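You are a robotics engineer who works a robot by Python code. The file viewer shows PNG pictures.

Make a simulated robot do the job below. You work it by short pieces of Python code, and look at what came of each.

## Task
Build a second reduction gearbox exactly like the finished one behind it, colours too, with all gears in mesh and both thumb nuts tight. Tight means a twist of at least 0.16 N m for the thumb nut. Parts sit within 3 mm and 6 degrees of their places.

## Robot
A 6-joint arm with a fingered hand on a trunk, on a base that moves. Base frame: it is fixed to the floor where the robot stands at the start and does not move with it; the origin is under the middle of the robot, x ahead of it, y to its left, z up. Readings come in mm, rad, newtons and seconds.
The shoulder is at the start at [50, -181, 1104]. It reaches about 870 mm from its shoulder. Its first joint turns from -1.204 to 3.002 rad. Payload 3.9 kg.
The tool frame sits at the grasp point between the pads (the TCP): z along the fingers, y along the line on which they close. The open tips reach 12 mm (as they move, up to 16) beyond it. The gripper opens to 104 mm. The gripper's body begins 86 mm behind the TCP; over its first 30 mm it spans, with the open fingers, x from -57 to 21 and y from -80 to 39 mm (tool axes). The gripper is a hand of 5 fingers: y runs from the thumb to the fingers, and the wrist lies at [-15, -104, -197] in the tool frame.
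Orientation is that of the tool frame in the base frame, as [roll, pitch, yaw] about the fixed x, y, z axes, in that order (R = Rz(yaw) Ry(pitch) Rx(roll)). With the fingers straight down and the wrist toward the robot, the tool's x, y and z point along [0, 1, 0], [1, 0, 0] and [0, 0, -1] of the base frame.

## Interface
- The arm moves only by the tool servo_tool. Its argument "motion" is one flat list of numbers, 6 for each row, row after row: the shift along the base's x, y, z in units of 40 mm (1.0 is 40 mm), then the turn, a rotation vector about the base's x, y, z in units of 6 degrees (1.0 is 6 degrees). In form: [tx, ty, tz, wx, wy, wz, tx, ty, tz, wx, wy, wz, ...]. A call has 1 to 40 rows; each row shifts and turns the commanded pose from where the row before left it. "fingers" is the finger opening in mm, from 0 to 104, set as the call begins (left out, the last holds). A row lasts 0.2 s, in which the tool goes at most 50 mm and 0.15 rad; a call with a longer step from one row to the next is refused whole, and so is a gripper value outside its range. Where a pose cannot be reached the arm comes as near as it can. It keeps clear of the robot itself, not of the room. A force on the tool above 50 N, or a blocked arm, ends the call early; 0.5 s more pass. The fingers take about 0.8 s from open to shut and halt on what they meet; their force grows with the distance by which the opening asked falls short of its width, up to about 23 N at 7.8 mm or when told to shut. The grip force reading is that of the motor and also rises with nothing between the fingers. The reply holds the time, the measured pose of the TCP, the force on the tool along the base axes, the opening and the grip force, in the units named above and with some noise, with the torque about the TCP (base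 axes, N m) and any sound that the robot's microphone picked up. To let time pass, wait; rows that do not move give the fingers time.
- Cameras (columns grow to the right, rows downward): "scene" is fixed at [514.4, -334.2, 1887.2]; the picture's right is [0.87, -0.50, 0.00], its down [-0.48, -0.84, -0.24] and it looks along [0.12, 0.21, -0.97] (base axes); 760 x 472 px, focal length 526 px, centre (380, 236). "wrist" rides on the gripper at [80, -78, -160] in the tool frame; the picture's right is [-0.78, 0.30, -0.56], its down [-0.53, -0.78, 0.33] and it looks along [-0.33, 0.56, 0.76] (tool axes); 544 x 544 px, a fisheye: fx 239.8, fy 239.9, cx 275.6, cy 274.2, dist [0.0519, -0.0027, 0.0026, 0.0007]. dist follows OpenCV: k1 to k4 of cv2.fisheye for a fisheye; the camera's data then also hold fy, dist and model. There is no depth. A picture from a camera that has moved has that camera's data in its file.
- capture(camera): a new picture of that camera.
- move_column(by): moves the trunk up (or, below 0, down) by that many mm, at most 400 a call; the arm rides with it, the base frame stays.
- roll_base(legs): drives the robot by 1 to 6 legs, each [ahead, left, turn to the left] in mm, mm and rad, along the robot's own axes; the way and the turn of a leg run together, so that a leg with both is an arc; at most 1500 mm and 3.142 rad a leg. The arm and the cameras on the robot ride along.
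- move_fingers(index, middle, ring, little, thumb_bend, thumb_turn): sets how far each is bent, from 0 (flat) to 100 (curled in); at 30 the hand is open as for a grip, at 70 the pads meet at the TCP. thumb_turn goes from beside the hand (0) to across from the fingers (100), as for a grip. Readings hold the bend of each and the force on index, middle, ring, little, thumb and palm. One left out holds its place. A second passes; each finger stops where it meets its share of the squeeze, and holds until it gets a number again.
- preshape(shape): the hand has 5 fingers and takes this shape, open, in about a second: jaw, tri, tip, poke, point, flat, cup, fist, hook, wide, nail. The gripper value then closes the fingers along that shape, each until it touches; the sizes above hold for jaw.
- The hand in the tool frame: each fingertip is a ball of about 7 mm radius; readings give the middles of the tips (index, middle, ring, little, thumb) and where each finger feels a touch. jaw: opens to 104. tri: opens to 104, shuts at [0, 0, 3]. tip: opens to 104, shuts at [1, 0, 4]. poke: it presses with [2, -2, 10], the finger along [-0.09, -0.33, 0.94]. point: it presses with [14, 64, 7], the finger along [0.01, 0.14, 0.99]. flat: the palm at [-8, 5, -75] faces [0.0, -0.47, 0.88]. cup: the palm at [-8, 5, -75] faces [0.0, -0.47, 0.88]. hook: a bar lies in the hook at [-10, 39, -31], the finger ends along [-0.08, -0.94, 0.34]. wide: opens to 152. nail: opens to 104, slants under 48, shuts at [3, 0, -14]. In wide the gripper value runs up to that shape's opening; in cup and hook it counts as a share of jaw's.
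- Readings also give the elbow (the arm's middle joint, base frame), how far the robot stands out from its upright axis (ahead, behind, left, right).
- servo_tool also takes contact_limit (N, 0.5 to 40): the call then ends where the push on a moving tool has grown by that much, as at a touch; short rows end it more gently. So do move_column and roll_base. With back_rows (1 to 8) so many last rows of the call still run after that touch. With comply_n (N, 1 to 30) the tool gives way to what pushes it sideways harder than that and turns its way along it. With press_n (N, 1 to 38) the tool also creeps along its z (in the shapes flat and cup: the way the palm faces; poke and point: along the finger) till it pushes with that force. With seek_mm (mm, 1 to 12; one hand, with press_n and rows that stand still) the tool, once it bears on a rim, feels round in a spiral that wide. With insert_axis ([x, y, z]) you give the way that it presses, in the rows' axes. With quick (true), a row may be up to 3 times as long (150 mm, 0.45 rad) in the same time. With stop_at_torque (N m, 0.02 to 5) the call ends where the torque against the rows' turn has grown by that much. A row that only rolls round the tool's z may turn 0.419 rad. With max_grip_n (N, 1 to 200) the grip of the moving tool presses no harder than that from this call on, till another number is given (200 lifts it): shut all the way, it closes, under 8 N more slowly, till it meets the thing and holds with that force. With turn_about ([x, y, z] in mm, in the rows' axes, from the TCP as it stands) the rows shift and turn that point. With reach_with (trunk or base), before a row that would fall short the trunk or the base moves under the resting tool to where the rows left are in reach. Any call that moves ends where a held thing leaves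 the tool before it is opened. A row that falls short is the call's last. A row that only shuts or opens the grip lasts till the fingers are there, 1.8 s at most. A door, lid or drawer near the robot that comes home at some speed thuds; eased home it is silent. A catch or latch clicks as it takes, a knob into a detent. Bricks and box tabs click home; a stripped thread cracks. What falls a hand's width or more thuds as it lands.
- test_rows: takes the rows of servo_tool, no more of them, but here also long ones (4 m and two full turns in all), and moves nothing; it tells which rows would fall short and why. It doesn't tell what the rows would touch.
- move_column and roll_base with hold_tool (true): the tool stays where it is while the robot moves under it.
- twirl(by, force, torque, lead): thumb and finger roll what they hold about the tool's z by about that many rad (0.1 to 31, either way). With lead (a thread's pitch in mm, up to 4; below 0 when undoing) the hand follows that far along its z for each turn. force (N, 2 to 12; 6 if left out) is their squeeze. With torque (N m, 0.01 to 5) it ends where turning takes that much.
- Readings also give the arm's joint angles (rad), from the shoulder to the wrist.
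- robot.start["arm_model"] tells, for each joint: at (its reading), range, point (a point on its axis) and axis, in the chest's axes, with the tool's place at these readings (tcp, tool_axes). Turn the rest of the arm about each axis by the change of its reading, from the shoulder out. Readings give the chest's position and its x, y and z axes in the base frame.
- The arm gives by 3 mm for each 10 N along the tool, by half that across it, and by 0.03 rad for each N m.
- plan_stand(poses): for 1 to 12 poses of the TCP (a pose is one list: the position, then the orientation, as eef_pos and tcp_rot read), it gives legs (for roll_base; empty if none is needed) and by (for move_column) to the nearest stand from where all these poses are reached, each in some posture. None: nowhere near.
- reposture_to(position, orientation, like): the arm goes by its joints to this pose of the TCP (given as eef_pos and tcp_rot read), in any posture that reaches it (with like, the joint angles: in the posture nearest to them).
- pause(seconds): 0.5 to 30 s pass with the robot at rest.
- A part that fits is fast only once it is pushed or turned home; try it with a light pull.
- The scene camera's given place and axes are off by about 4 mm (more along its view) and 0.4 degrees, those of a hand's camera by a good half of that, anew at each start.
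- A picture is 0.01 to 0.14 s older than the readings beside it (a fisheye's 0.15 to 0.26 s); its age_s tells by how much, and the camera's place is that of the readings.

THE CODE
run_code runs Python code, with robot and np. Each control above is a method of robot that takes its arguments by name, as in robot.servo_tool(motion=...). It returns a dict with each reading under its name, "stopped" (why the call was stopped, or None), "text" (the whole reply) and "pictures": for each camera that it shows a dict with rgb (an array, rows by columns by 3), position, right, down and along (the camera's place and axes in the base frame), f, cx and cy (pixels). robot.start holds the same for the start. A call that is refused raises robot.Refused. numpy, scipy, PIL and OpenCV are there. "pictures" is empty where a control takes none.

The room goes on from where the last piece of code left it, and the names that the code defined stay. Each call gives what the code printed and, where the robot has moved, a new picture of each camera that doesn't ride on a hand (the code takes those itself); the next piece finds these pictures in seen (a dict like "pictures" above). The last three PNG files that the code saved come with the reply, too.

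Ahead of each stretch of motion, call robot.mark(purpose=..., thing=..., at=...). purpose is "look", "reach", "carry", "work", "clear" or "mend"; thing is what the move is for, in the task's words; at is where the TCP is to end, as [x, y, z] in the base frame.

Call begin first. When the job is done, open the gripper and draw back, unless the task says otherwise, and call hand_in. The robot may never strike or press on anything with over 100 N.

Request:
begin()

```text
The code runs in /workdir/runs/start0.
clock: 0.0
eef_pos: [374.2, -281.9, 1065.0]
tcp_rot: [3.14, -0.006, 1.574]
ft_force: [-0.1, 0.0, 0.1]
ft_torque: [-0.01, 0.0, 0.0]
finger_gap: 103.7
grasp_force: 0.1
shape: jaw
bend: [30.0, 30.0, 30.0, 30.0, 30.0, 97.0]
finger forces: [0.0, 0.1, 0.1, 0.1, 0.0, 0.0]
fingertips: [[5.3, 58.0, 2.8], [-10.4, 59.1, 4.4], [-27.7, 58.7, -0.2], [-42.9, 57.5, -18.5], [0.1, -59.0, 1.6]]
joint angles: [1.049, 1.119, 0.0, 2.185, -1.801, 2.028, -2.525]
elbow: [179.1, -477.7, 1037.9]
trunk travel left (down, up): [-215.0, 242.0]
robot x, y, heading: [1.3, 0.2, -0.0]
stands out: [450.0, 284.0, 284.0, 562.0]
chest position: [11.6, -4.7, 1110.5]
chest axes: [[0.988, 0.0005, -0.1543], [0.0, 1.0, 0.0035], [0.1543, -0.0034, 0.988]]
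at 0 s; pictures: scene
```

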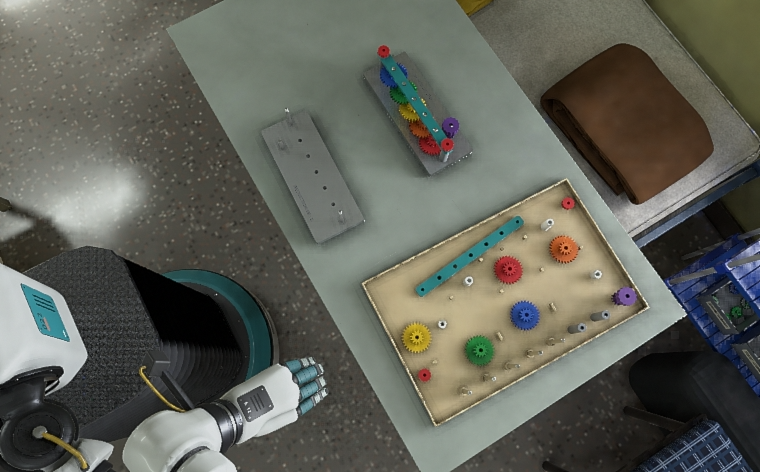

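```python
import numpy as np, cv2, json
from PIL import Image
print({k:(v if k!='pictures' else list(v.keys())) for k,v in robot.start.items()})
p=robot.capture(camera='scene')
print(p.keys())
S=p['pictures']['scene']
print({k:v for k,v in S.items() if k!='rgb'})
w=robot.capture(camera='wrist')
W=w['pictures']['wrist']
print({k:v for k,v in W.items() if k!='rgb'})
def crop(img,x0,y0,x1,y1,s,name):
    im=Image.fromarray(img[y0:y1,x0:x1]).resize(((x1-x0)*s,(y1-y0)*s),Image.BICUBIC); im.save(name)
crop(S['rgb'],250,30,490,250,5,'a.png')
crop(S['rgb'],350,170,660,430,4,'b.png')
Image.fromarray(W['rgb']).resize((1088,1088),Image.BICUBIC).save('c.png')
```

```text
{'stopped': None, 'text': 'clock: 0.0\neef_pos: [374.2, -281.9, 1065.0]\ntcp_rot: [3.14, -0.006, 1.574]\nft_force: [-0.1, 0.0, 0.1]\nft_torque: [-0.01, 0.0, 0.0]\nfinger_gap: 103.7\ngrasp_force: 0.1\nshape: jaw\nbend: [30.0, 30.0, 30.0, 30.0, 30.0, 97.0]\nfinger forces: [0.0, 0.1, 0.1, 0.1, 0.0, 0.0]\nfingertips: [[5.3, 58.0, 2.8], [-10.4, 59.1, 4.4], [-27.7, 58.7, -0.2], [-42.9, 57.5, -18.5], [0.1, -59.0, 1.6]]\njoint angles: [1.049, 1.119, 0.0, 2.185, -1.801, 2.028, -2.525]\nelbow: [179.1, -477.7, 1037.9]\ntrunk travel left (down, up): [-215.0, 242.0]\nrobot x, y, heading: [1.3, 0.2, -0.0]\nstands out: [450.0, 284.0, 284.0, 562.0]\nchest position: [11.6, -4.7, 1110.5]\nchest axes: [[0.988, 0.0005, -0.1543], [0.0, 1.0, 0.0035], [0.1543, -0.0034, 0.988]]', 'clock': 0.0, 'eef_pos': [374.2, -281.9, 1065.0], 'tcp_rot': [3.14, -0.006, 1.574], 'ft_force': [-0.1, 0.0, 0.1], 'ft_torque': [-0.01, 0.0, 0.0], 'finger_gap': 103.7, 'grasp_force': 0.1, 'shape': 'jaw', 'bend': [30.0, 30.0, 30.0, 30.0, 30.0, 97.0], 'finger forces': [0.0, 0.1, 0.1, 0.1, 0.0, 0.0], 'fingertips': [[5.3, 58.0, 2.8], [-10.4, 59.1, 4.4], [-27.7, 58.7,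 -0.2], [-42.9, 57.5, -18.5], [0.1, -59.0, 1.6]], 'joint angles': [1.049, 1.119, 0.0, 2.185, -1.801, 2.028, -2.525], 'elbow': [179.1, -477.7, 1037.9], 'trunk travel left (down, up)': [-215.0, 242.0], 'robot x, y, heading': [1.3, 0.2, -0.0], 'stands out': [450.0, 284.0, 284.0, 562.0], 'chest position': [11.6, -4.7, 1110.5], 'chest axes': [[0.988, 0.0005, -0.1543], [0.0, 1.0, 0.0035], [0.1543, -0.0034, 0.988]], 'pictures': ['scene', 'wrist'], 'arm_model': {'at': [1.04912, 1.11928, 0.0, 2.18445, -1.80135, 2.02877, -2.52619], 'range': [[-1.15192, 2.96706], [-0.40143, 2.56563], [0.0, 0.0], [0.03491, 2.51327], [-2.86234, 2.86234], [-2.00713, 2.00713], [-3.00197, 3.00197]], 'point': [[38.3, -107.7, 1.3], [38.2, -177.4, 1.5], [75.8, -266.9, -19.7], [178.2, -475.5, -43.3], [214.3, -446.9, 47.1], [228.4, -289.2, 192.8], [268.1, -289.3, 154.7]], 'axis': [[-0.0005, -1.0, 0.0034], [-0.4972, -0.0027, -0.8676], [0.0, 0.0, 0.0], [-0.7809, -0.4344, 0.4489], [0.1888, 0.5209, 0.8325], [-0.4012, 0.8146, -0.4188], [0.7205, -0.0017, -0.6935]], 'slides': [False, False, False, False, False, False, False], 'tcp': [362.7, -274.7, 14.5], 'tool_axes': [[-0.0011, 1.0, -0.0036], [0.9874, 0.0016, 0.158], [0.158, -0.0033, -0.9874]]}}
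dict_keys(['stopped', 'text', 'taken', 'pictures'])
{'position': array([ 514.4, -334.2, 1887.2]), 'right': array([ 0.8675, -0.4975,  0.    ]), 'down': array([-0.4825, -0.8413, -0.2437]), 'along': array([ 0.1212,  0.2114, -0.9699]), 'f': 525.6, 'cx': 380.0, 'cy': 236.0, 'age_s': 0.056}
{'position': array([ 296.7, -203.1, 1224.6]), 'right': array([ 0.2967, -0.7783,  0.5533]), 'down': array([-0.7748, -0.535 , -0.337 ]), 'along': array([ 0.5583, -0.3287, -0.7617]), 'f': 239.8, 'cx': 275.6, 'cy': 274.2, 'fy': 239.9, 'dist': array([ 0.0519, -0.0027,  0.0026,  0.0007]), 'model': 'fisheye', 'age_s': 0.161}
at 0 s; pictures: a.png, b.png, c.png
```

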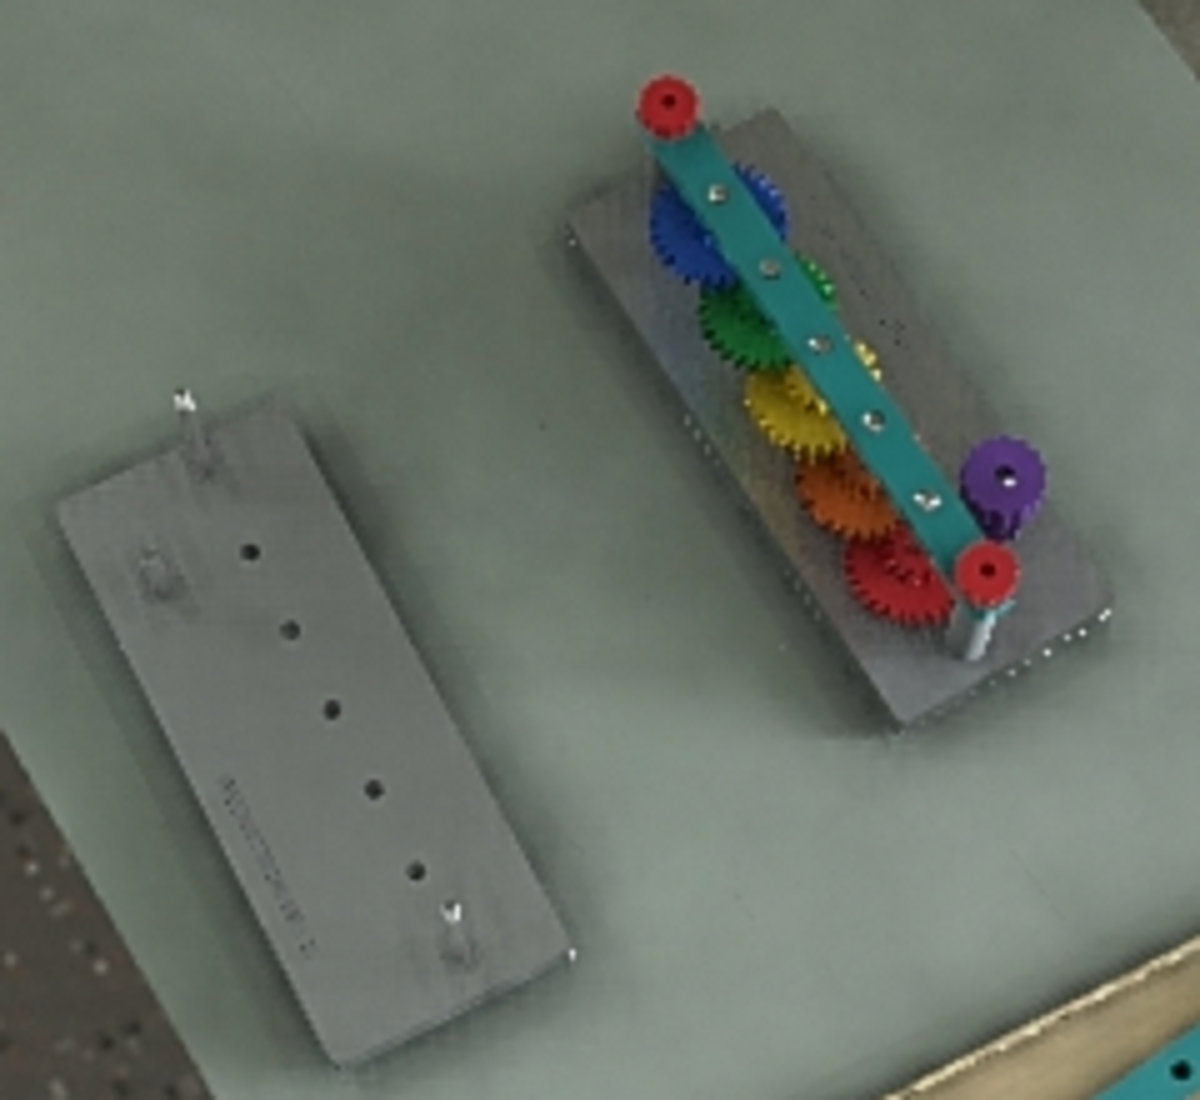

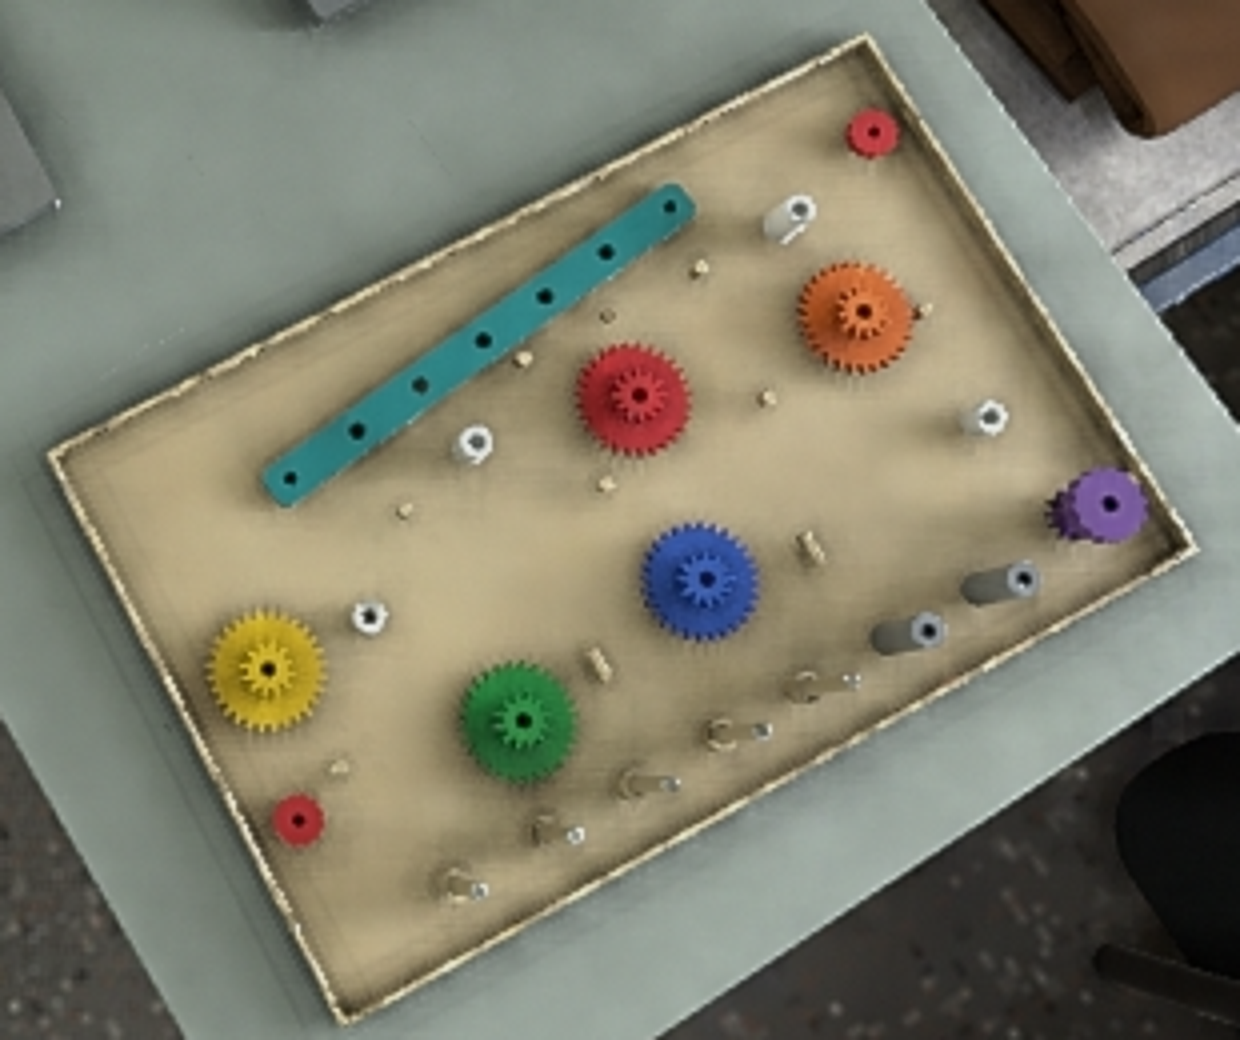

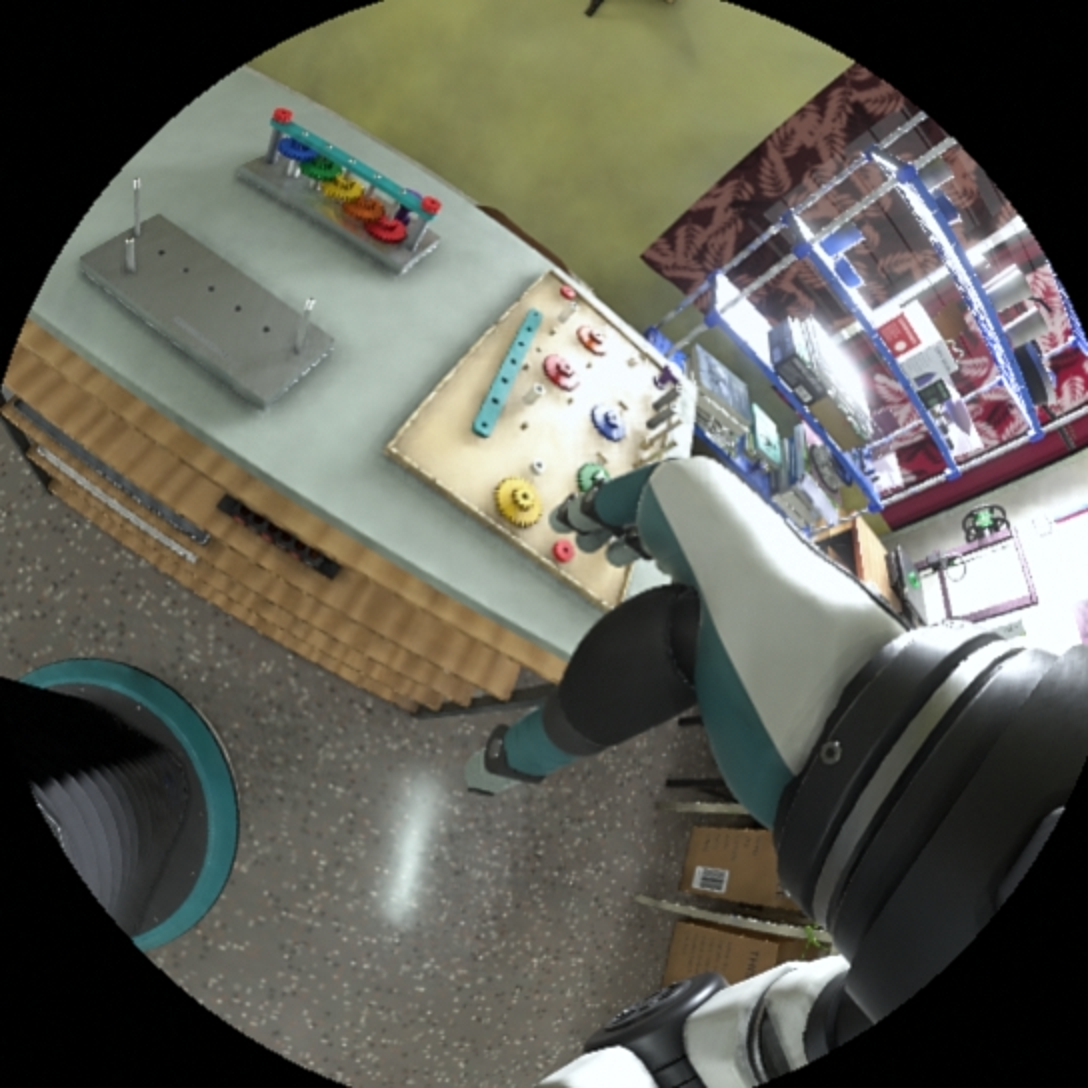

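```python
from scipy.spatial.transform import Rotation as Rot
from scipy.optimize import least_squares
def avg(cam,n=8):
    ps=[robot.capture(camera=cam)['pictures'][cam] for i in range(n)]
    P=dict(ps[-1]); P['rgb']=np.mean([p['rgb'].astype(float) for p in ps],0)
    for k in ['position','right','down','along']:
        P[k]=np.mean([p[k] for p in ps],0)
    return P
def Rc(P):
    M=np.array([P['right'],P['down'],P['along']]).T
    u,s,vt=np.linalg.svd(M); return u@vt
def proj(P,X):
    X=np.atleast_2d(np.array(X,float)); c=(X-P['position'])@Rc(P)
    if P.get('model')=='fisheye':
        r=np.hypot(c[:,0],c[:,1]); th=np.arctan2(r,c[:,2]); k=P['dist']
        td=th*(1+k[0]*th**2+k[1]*th**4+k[2]*th**6+k[3]*th**8)
        s=td/np.maximum(r,1e-9)
        return np.c_[P['f']*s*c[:,0]+P['cx'],P['fy']*s*c[:,1]+P['cy']]
    return np.c_[P['f']*c[:,0]/c[:,2]+P['cx'],P['f']*c[:,1]/c[:,2]+P['cy']]
def ray(P,u,v):
    if P.get('model')=='fisheye':
        a=(u-P['cx'])/P['f']; b=(v-P['cy'])/P['fy']; td=np.hypot(a,b); k=P['dist']; th=td
        for i in range(20): th=td/(1+k[0]*th**2+k[1]*th**4+k[2]*th**6+k[3]*th**8)
        d=np.array([np.sin(th)*a/max(td,1e-9),np.sin(th)*b/max(td,1e-9),np.cos(th)])
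    else:
        d=np.array([(u-P['cx'])/P['f'],(v-P['cy'])/P['f'],1]); d/=np.linalg.norm(d)
    return Rc(P)@d
def onz(P,u,v,z):
    d=ray(P,u,v); return P['position']+d*(z-P['position'][2])/d[2]
def tri(obs):
    A=np.zeros((3,3)); b=np.zeros(3)
    for P,u,v in obs:
        d=ray(P,u,v); M=np.eye(3)-np.outer(d,d); A+=M; b+=M@P['position']
    X=np.linalg.solve(A,b)
    return X,[np.round(proj(P,X)[0]-[u,v],2) for P,u,v in obs]
def zoom(P,x0,y0,x1,y1,s,name,marks=None,gamma=1.0,grid=10):
    img=np.clip(P['rgb'],0,255).astype(np.float32)
    M=np.array([[1/s,0,x0],[0,1/s,y0]],np.float32)
    o=cv2.warpAffine(img,M,(int((x1-x0)*s),int((y1-y0)*s)),flags=cv2.INTER_LANCZOS4|cv2.WARP_INVERSE_MAP)
    o=(255*(np.clip(o,0,255)/255)**gamma).astype(np.uint8).copy()
    if grid:
        for x in range(int(np.ceil(x0/grid))*grid,int(x1),grid):
            cv2.line(o,(int((x-x0)*s),0),(int((x-x0)*s),8),(255,255,0),1); cv2.putText(o,str(x),(int((x-x0)*s)-12,20),0,0.4,(255,255,0),1)
        for y in range(int(np.ceil(y0/grid))*grid,int(y1),grid):
            cv2.line(o,(0,int((y-y0)*s)),(8,int((y-y0)*s)),(255,255,0),1); cv2.putText(o,str(y),(10,int((y-y0)*s)+4),0,0.4,(255,255,0),1)
    if marks is not None:
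        for u,v in marks:
            cv2.drawMarker(o,(int(round((u-x0)*s)),int(round((v-y0)*s))),(255,0,255),cv2.MARKER_CROSS,9,1)
    if name: Image.fromarray(o).save(name)
    return o
S0=avg('scene',12); W0=avg('wrist',12)
zoom(S0,350,35,480,180,8,'a.png')
zoom(W0,105,45,235,145,9,'b.png')
zoom(W0,185,125,355,305,6,'c.png')
```

```text
at 0 s; pictures: a.png, b.png, c.png
```

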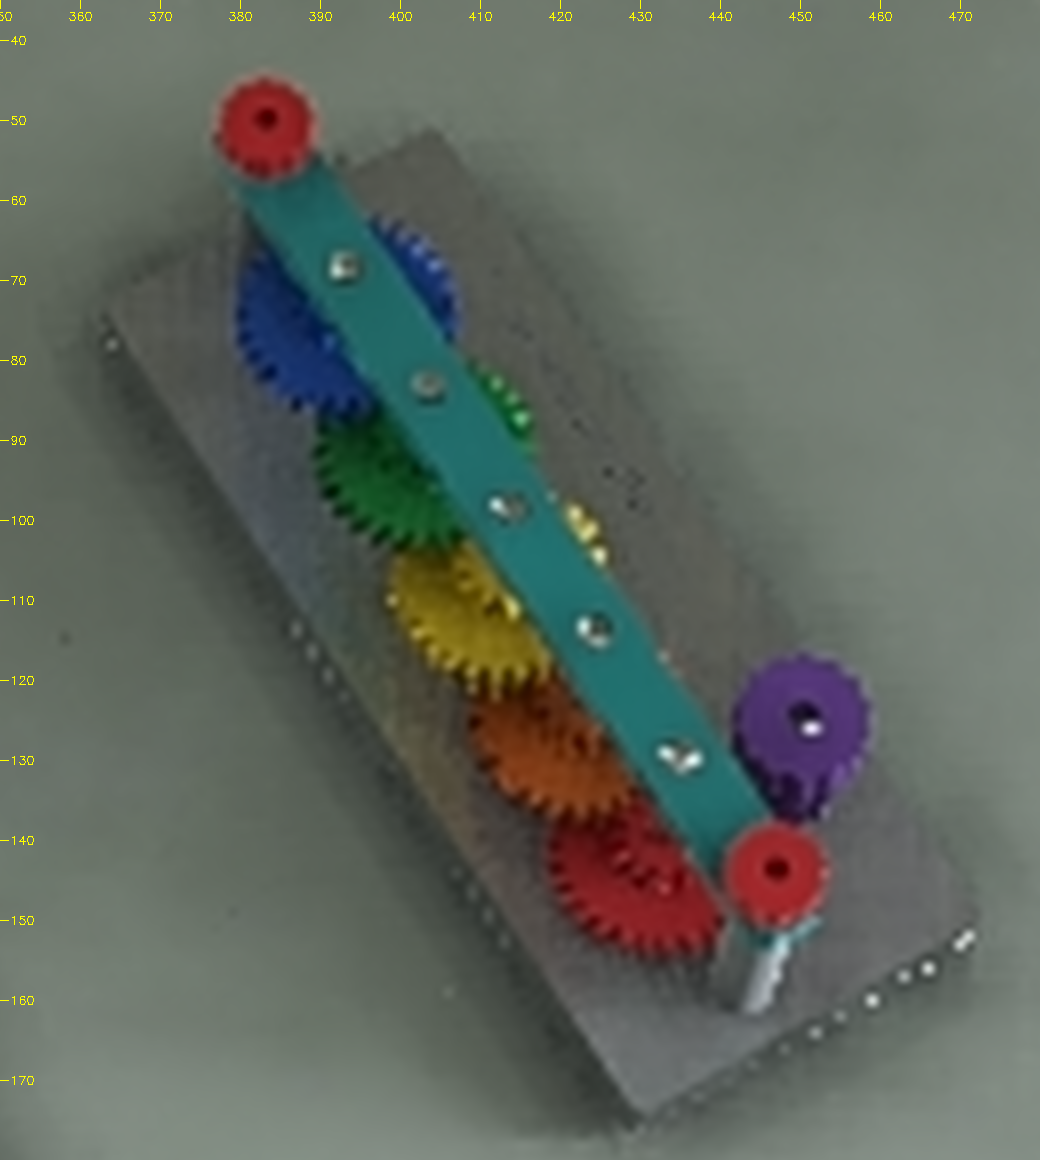

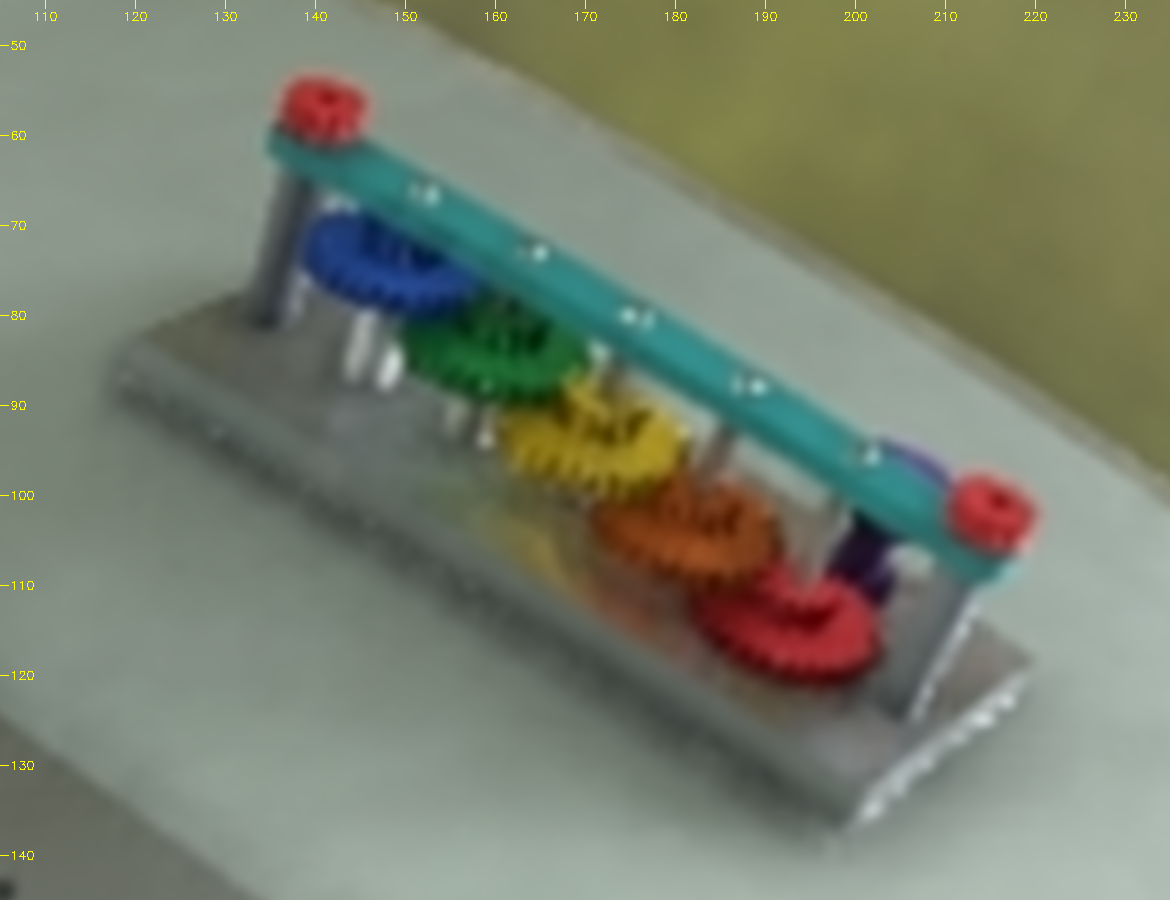

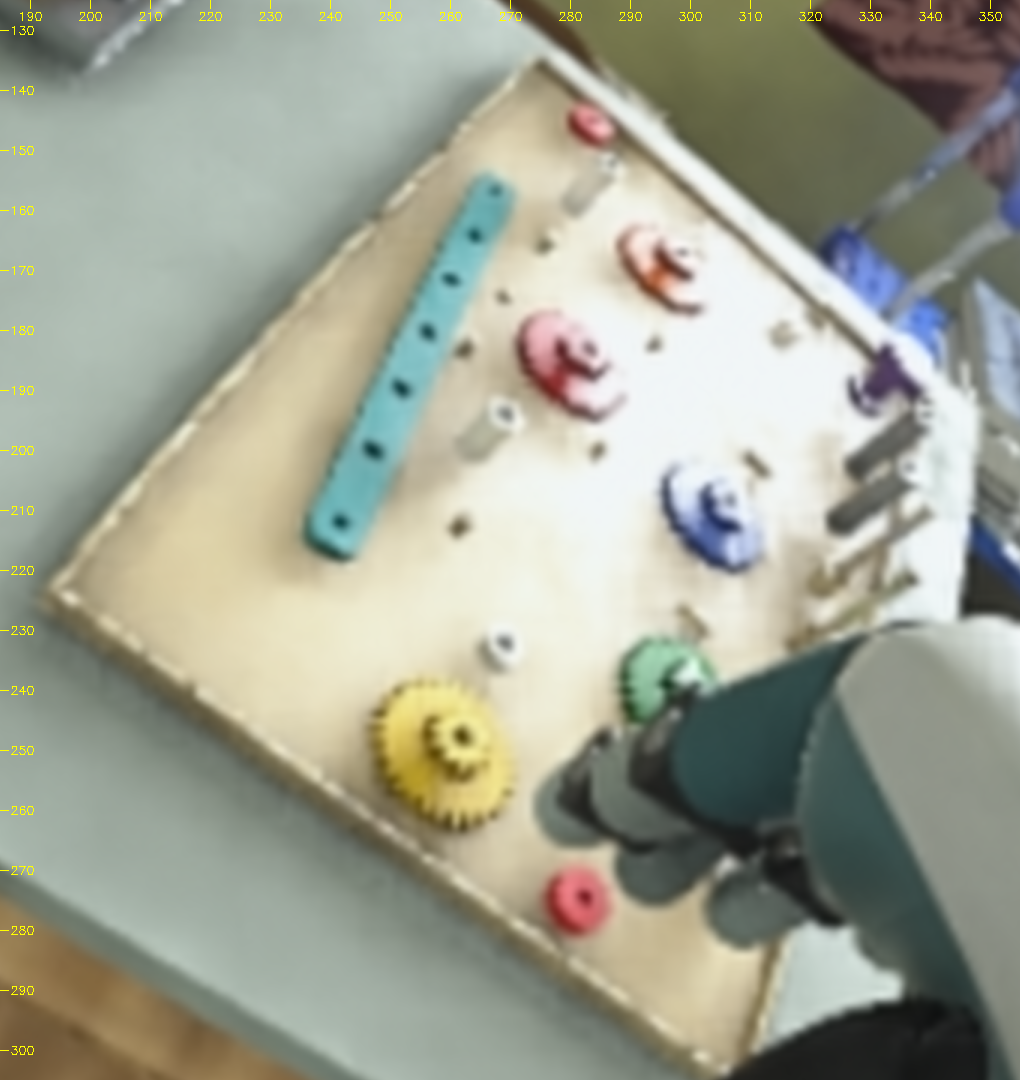

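```python
zoom(S0,255,100,375,250,8,'a.png')
zoom(W0,30,80,175,210,8,'b.png')
zoom(S0,440,270,650,410,7,'c.png')
```

```text
at 0 s; pictures: a.png, b.png, c.png
```

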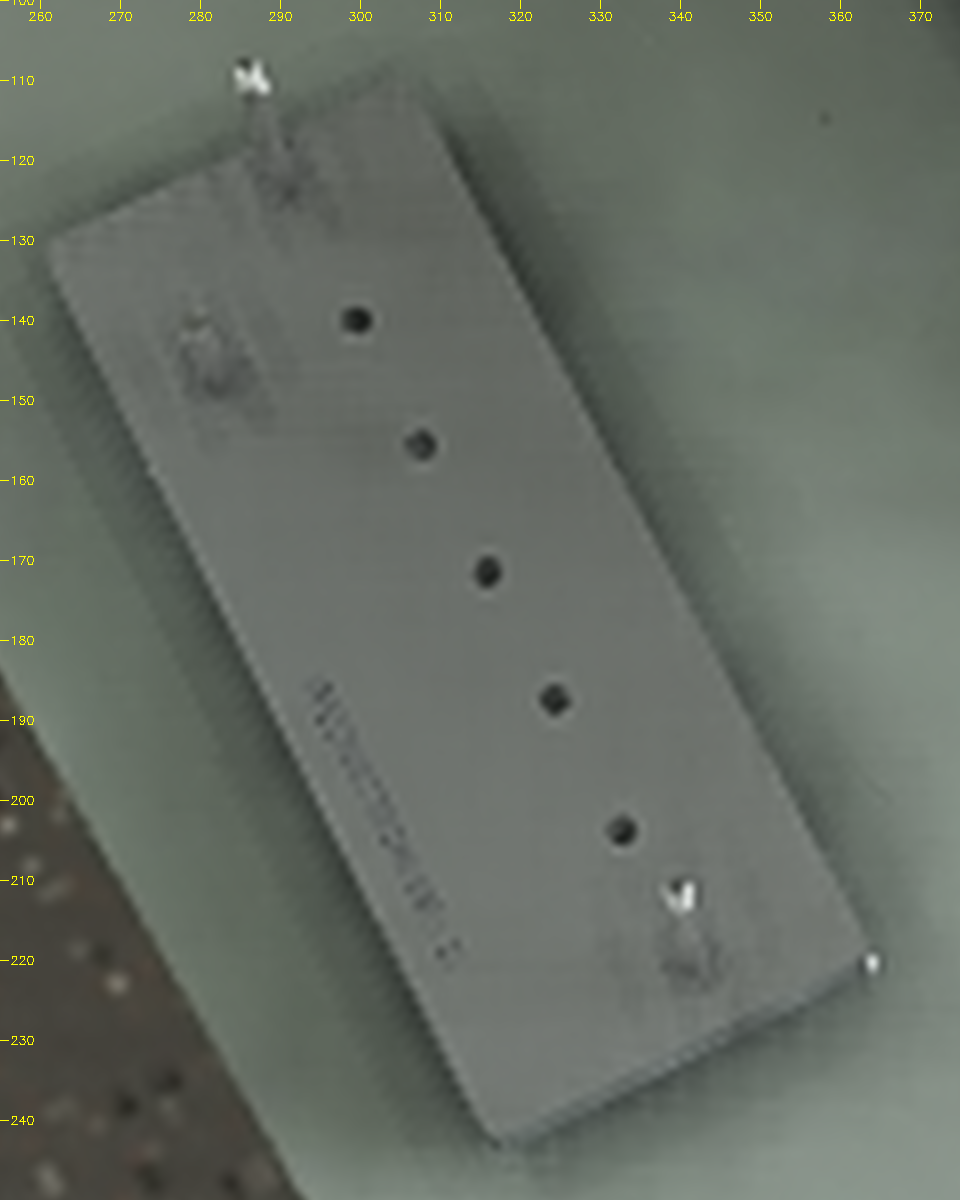

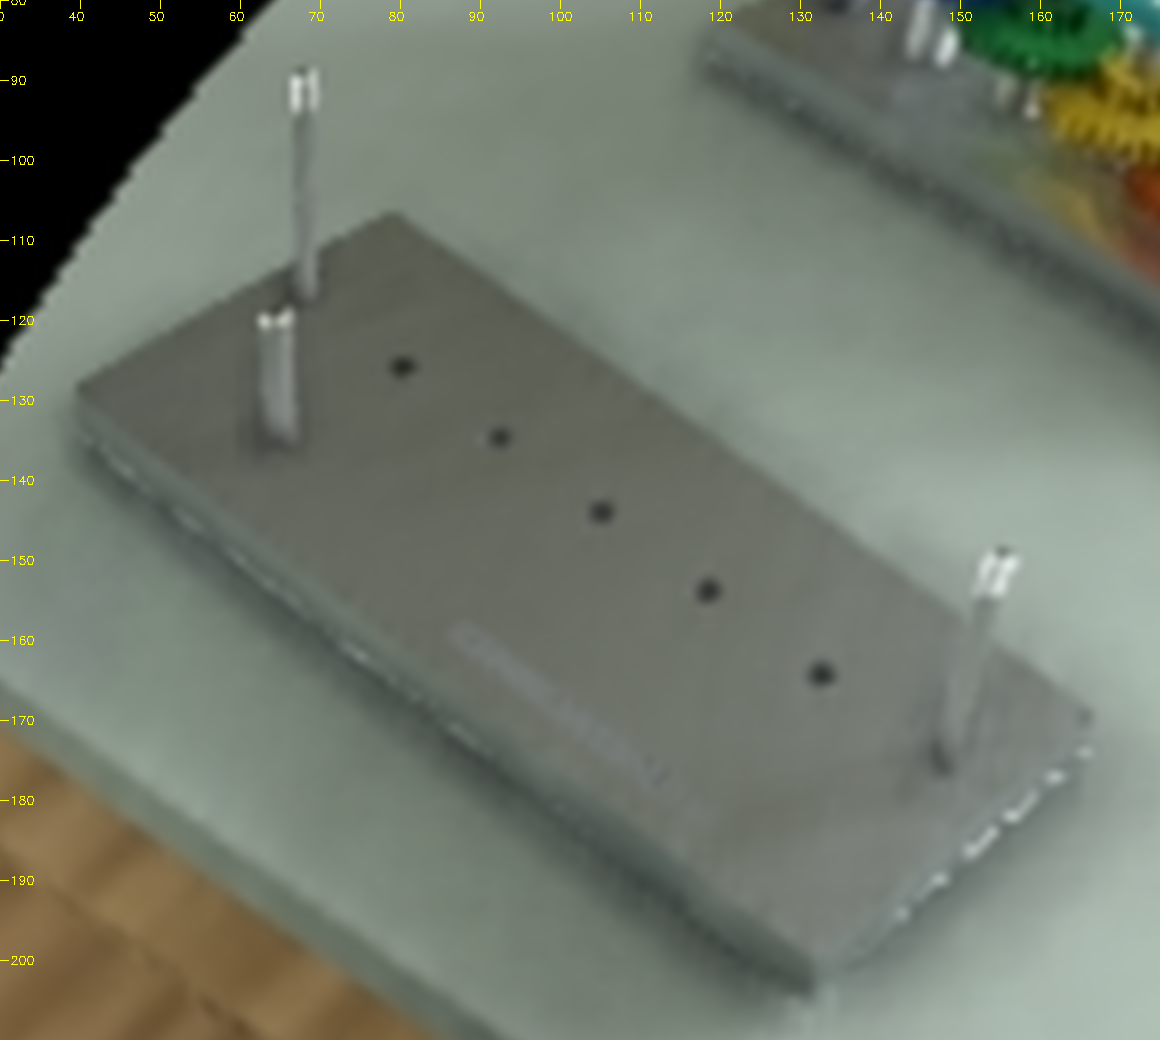

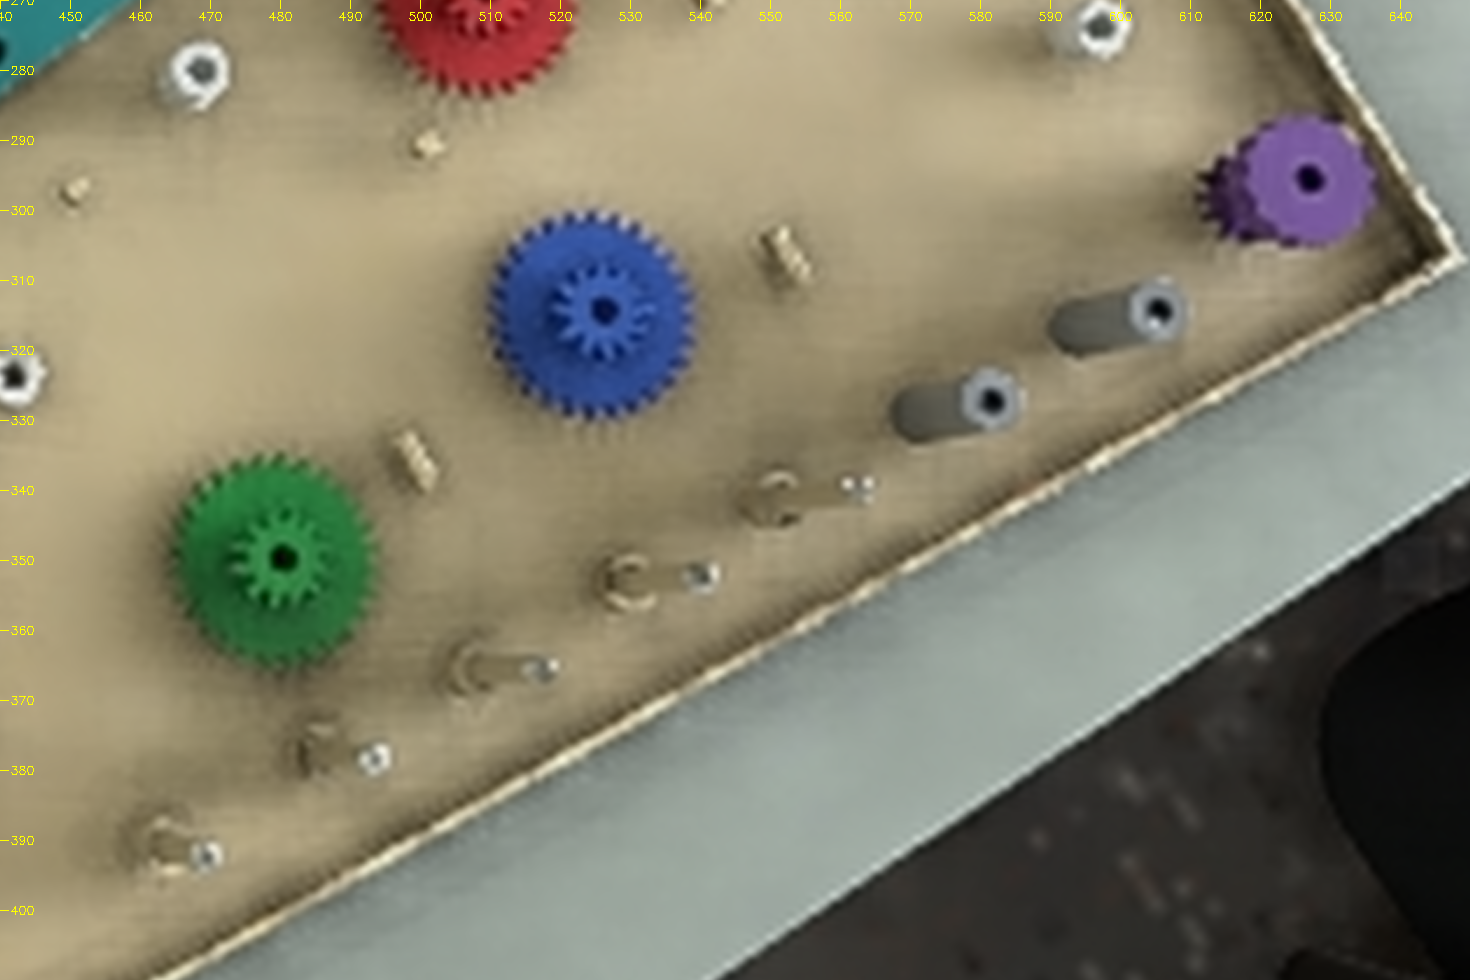

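```python
zoom(S0,490,180,640,300,8,'a.png')
zoom(S0,390,260,520,400,8,'b.png')
```

```text
at 0 s; pictures: a.png, b.png
```

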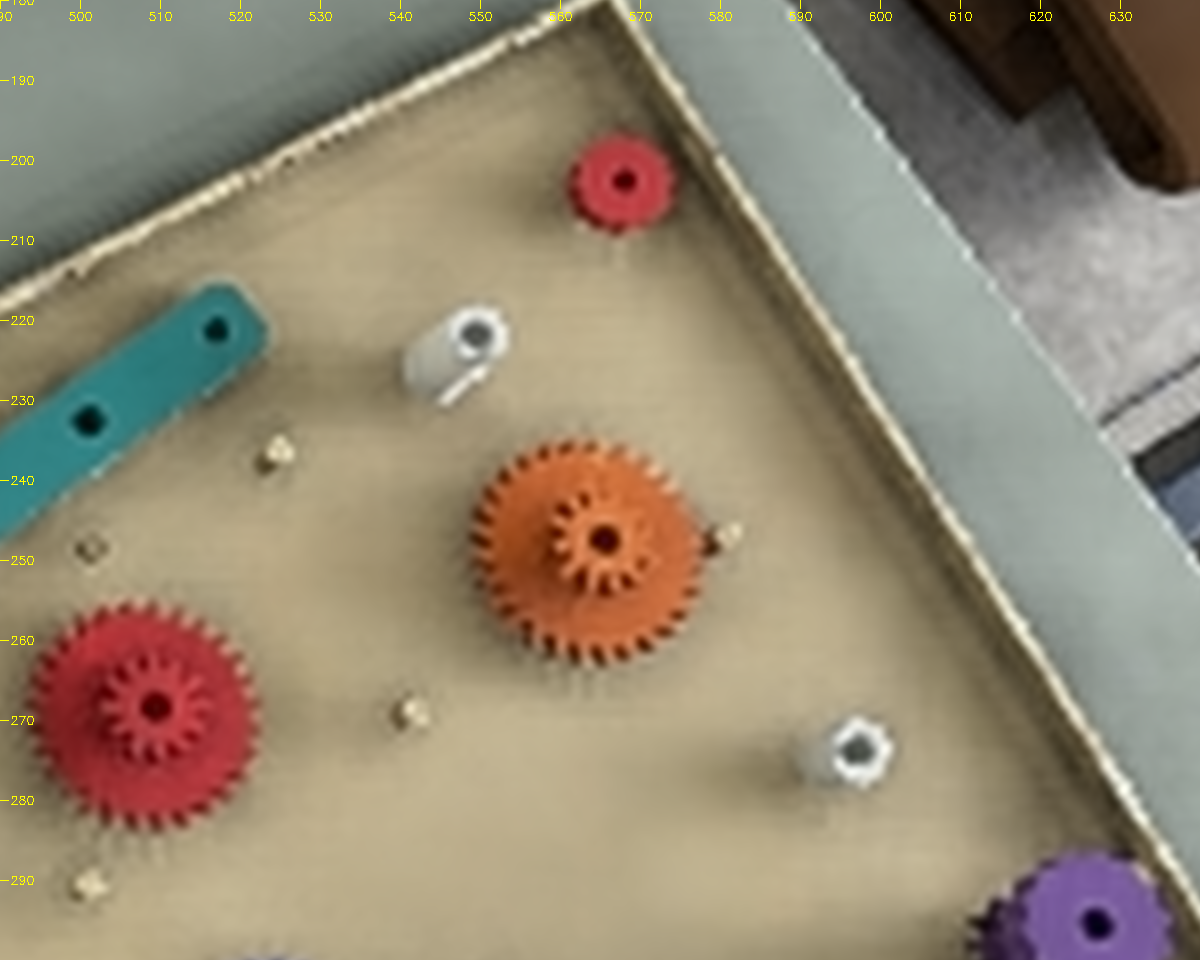

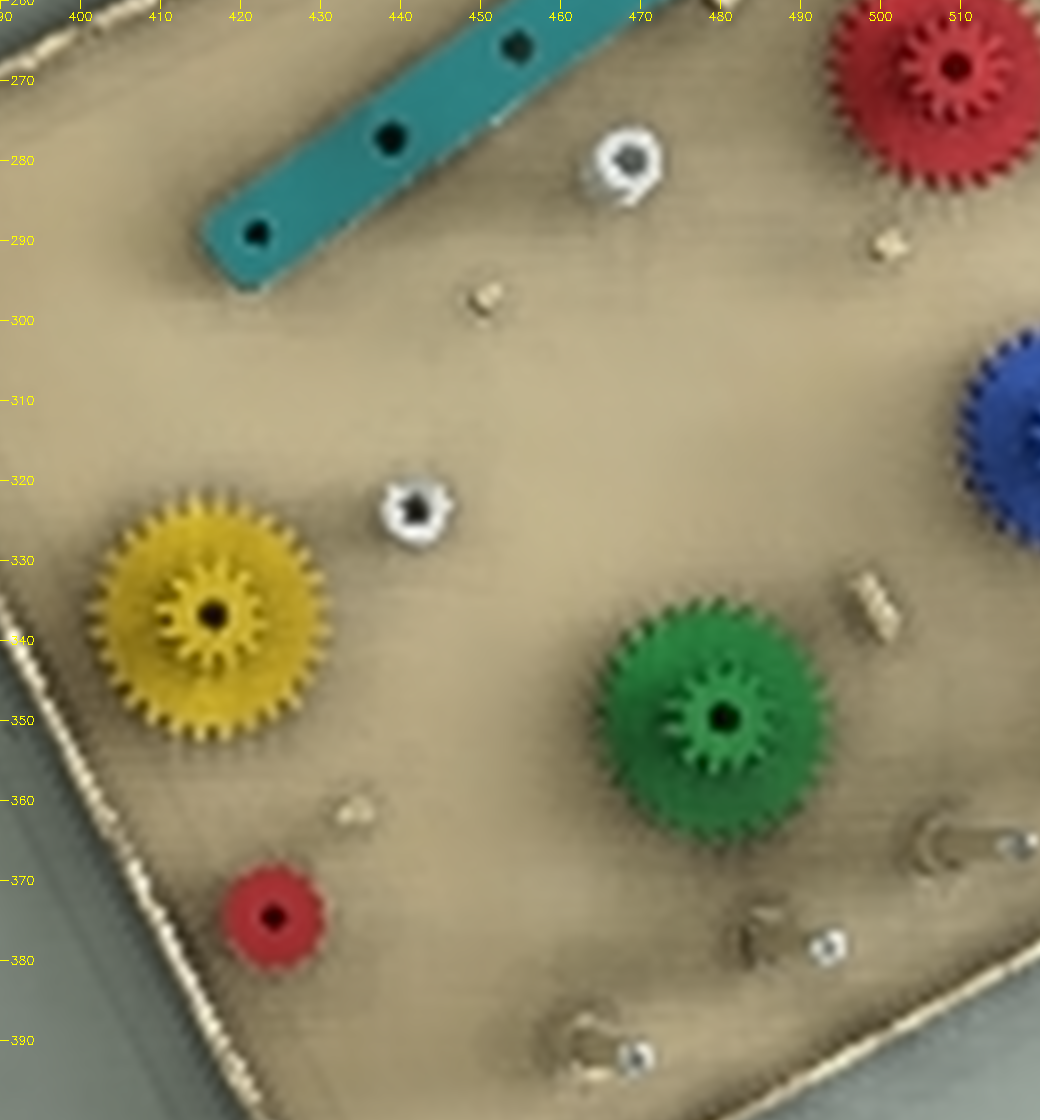

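```python
np.set_printoptions(precision=2,suppress=True,linewidth=160)
obs0={
'h1':((299.6,140),(80.3,125.8)),'h2':((307.7,155.6),(92.6,134.7)),'h3':((316,171.4),(105.2,144)),'h4':((324.4,187.4),(118.6,153.8)),'h5':((332.8,203.8),(132.7,164.2)),
'studA':((286,108.8),(68,89)),'studB':((340,211),(155.2,149.3)),'post':((279.7,140),(64.4,119.3)),
'mnutA':((383.3,49.8),(141.2,55.8)),'mnutB':((447.1,143.5),(215.7,100.5)),
'ms1':((393.2,68.3),(152.3,66.3)),'ms3':((413.4,98.2),(176,80.2)),'ms5':((435,129.4),(201.3,95.7)),
'yellow':((416.6,336.9),(261.9,247.6)),'nut1':((424.2,374.6),(282.3,274.4)),'nut2':((568,202.5),(284,144.7)),
'sp1':((442,323.7),(269.1,232.1)),'sp3':((468.8,280),(269.2,193.8)),'sp4':((549.6,221.7),(286.6,152.2)),
'red':((509.5,268.3),(283,183)),'blue':((526.3,314.3),(306.3,208.3)),
'br1':((422.1,289.1),(241.9,211.9)),'br2':((438.8,277.3),(247.2,200)),'br3':((454.7,265.9),(251.9,189.6)),'br6':((501,232.6),(264.2,164.1)),'br7':((517.1,221.2),(267.5,156.6)),
'pil1':((581.7,327.2),(336.6,203)),'pil2':((605.6,314.3),(339.3,193.7)),
}
for k,(a,b) in obs0.items():
    X,r=tri([(S0,*a),(W0,*b)]); print(k,X,r)
```

```text
h1 [601.58 159.17 847.93] [array([0.91, 0.56]), array([-0.95, -0.38])]
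h2 [599.79 118.44 848.49] [array([0.98, 0.67]), array([-1.06, -0.48])]
h3 [597.94  78.39 848.9 ] [array([0.81, 0.63]), array([-0.91, -0.46])]
h4 [596.12  38.4  849.51] [array([0.67, 0.59]), array([-0.79, -0.44])]
h5 [593.9   -1.74 850.4 ] [array([0.52, 0.53]), array([-0.64, -0.4 ])]
studA [603.59 201.06 917.02] [array([0.76, 0.38]), array([-0.77, -0.29])]
studB [593.55 -43.09 919.3 ] [array([0.37, 0.41]), array([-0.49, -0.35])]
post [563.08 161.88 885.18] [array([0.99, 0.52]), array([-1.06, -0.37])]
mnutA [840.56 219.03 919.96] [array([0.41, 0.31]), array([-0.34, -0.21])]
mnutB [844.77 -25.4  920.69] [array([-0.07, -0.09]), array([0.06, 0.06])]
ms1 [840.34 176.12 909.65] [array([0.66, 0.55]), array([-0.55, -0.37])]
ms3 [841.48  95.96 909.87] [array([0.59, 0.58]), array([-0.53, -0.4 ])]
ms5 [843.39  14.89 910.34] [array([0.35, 0.41]), array([-0.33, -0.27])]
yellow [ 606.11 -316.38  850.62] [array([-0.17, -1.28]), array([0.69, 0.97])]
nut1 [ 583.44 -384.39  844.36] [array([ 0. , -1.6]), array([0.73, 1.2 ])]
nut2 [1021.63 -236.24  841.  ] [array([-0.5, -1.1]), array([0.5 , 0.59])]
sp1 [ 663.38 -319.13  840.95] [array([-0.22, -1.25]), array([0.64, 0.88])]
sp3 [ 751.48 -272.98  857.04] [array([-0.31, -1.  ]), array([0.54, 0.66])]
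sp4 [ 955.92 -253.61  861.59] [array([-0.4 , -0.95]), array([0.44, 0.53])]
red [ 837.5  -292.85  846.82] [array([-0.34, -1.05]), array([0.51, 0.64])]
blue [ 816.97 -385.34  844.72] [array([-0.35, -1.72]), array([0.72, 1.01])]
br1 [ 663.92 -242.02  841.75] [array([-0.18, -0.58]), array([0.36, 0.42])]
br2 [ 705.58 -237.92  840.55] [array([-0.23, -0.68]), array([0.41, 0.48])]
br3 [ 745.87 -233.78  839.59] [array([-0.27, -0.73]), array([0.43, 0.49])]
br6 [ 865.66 -221.87  838.39] [array([-0.29, -0.68]), array([0.36, 0.41])]
br7 [ 908.51 -217.26  837.05] [array([-0.41, -0.92]), array([0.48, 0.54])]
pil1 [ 883.94 -455.02  882.14] [array([-0.4 , -2.23]), array([0.8 , 1.18])]
pil2 [ 937.08 -457.6   882.68] [array([-0.47, -2.22]), array([0.77, 1.13])]
at 0 s; pictures: none, as the robot has not moved
```

```python
import time
for uv in [(166,28),(290,245),(420,470),(686,315),(455,0),(362,284),(566,179),(648,307),(435,424)]:
    print(uv,onz(S0,*uv,832))
o=[np.pi,0,np.pi/2]
pts=[[1021,-236,842],[1021,-236,900],[990,-465,870],[990,-465,930],[640,-445,890],[583,-384,842],[603,200,860],[603,200,990],[594,-43,990],[563,162,890],[955,-253,850],[606,-316,900]]
r=robot.plan_stand(poses=[p+o for p in pts]); print(r)
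for p in pts:
    print(p,robot.plan_stand(poses=[p+o])['text'])
```

```text
(166, 28) [464.82 568.15 832.  ]
(290, 245) [475.85 -28.5  832.  ]
(420, 470) [ 487.42 -530.91  832.  ]
(686, 315) [1094.93 -548.8   832.  ]
(455, 0) [1080.54  301.26  832.  ]
(362, 284) [ 564.86 -172.96  832.  ]
(566, 179) [1051.85 -192.62  832.  ]
(648, 307) [1038.81 -498.27  832.  ]
(435, 424) [ 553.74 -475.54  832.  ]
{'stopped': None, 'text': 'legs: None\nby: None', 'legs': None, 'by': None, 'pictures': {}}
[1021, -236, 842] legs: [[150.0, -150.0, 0.0], [0.0, 0.0, 0.524]]
by: -200.0
[1021, -236, 900] legs: [[150.0, -225.0, 0.0], [0.0, 0.0, 1.047]]
by: -100.0
[990, -465, 870] legs: [[150.0, -300.0, 0.0], [0.0, 0.0, 0.524]]
by: -100.0
[990, -465, 930] legs: [[150.0, -300.0, 0.0], [0.0, 0.0, 0.524]]
by: -100.0
[640, -445, 890] legs: [[75.0, 0.0, 0.0]]
by: 0.0
[583, -384, 842] legs: []
by: 0.0
[603, 200, 860] legs: [[0.0, 0.0, 0.524]]
by: 0.0
[603, 200, 990] legs: [[0.0, 75.0, 0.0], [0.0, 0.0, 0.262]]
by: 100.0
[594, -43, 990] legs: [[0.0, 75.0, 0.0]]
by: 0.0
[563, 162, 890] legs: [[0.0, 0.0, 0.524]]
by: 0.0
[955, -253, 850] legs: [[150.0, -150.0, 0.0], [0.0, 0.0, 0.524]]
by: -200.0
[606, -316, 900] legs: []
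by: 0.0
at 0 s; pictures: scene
```

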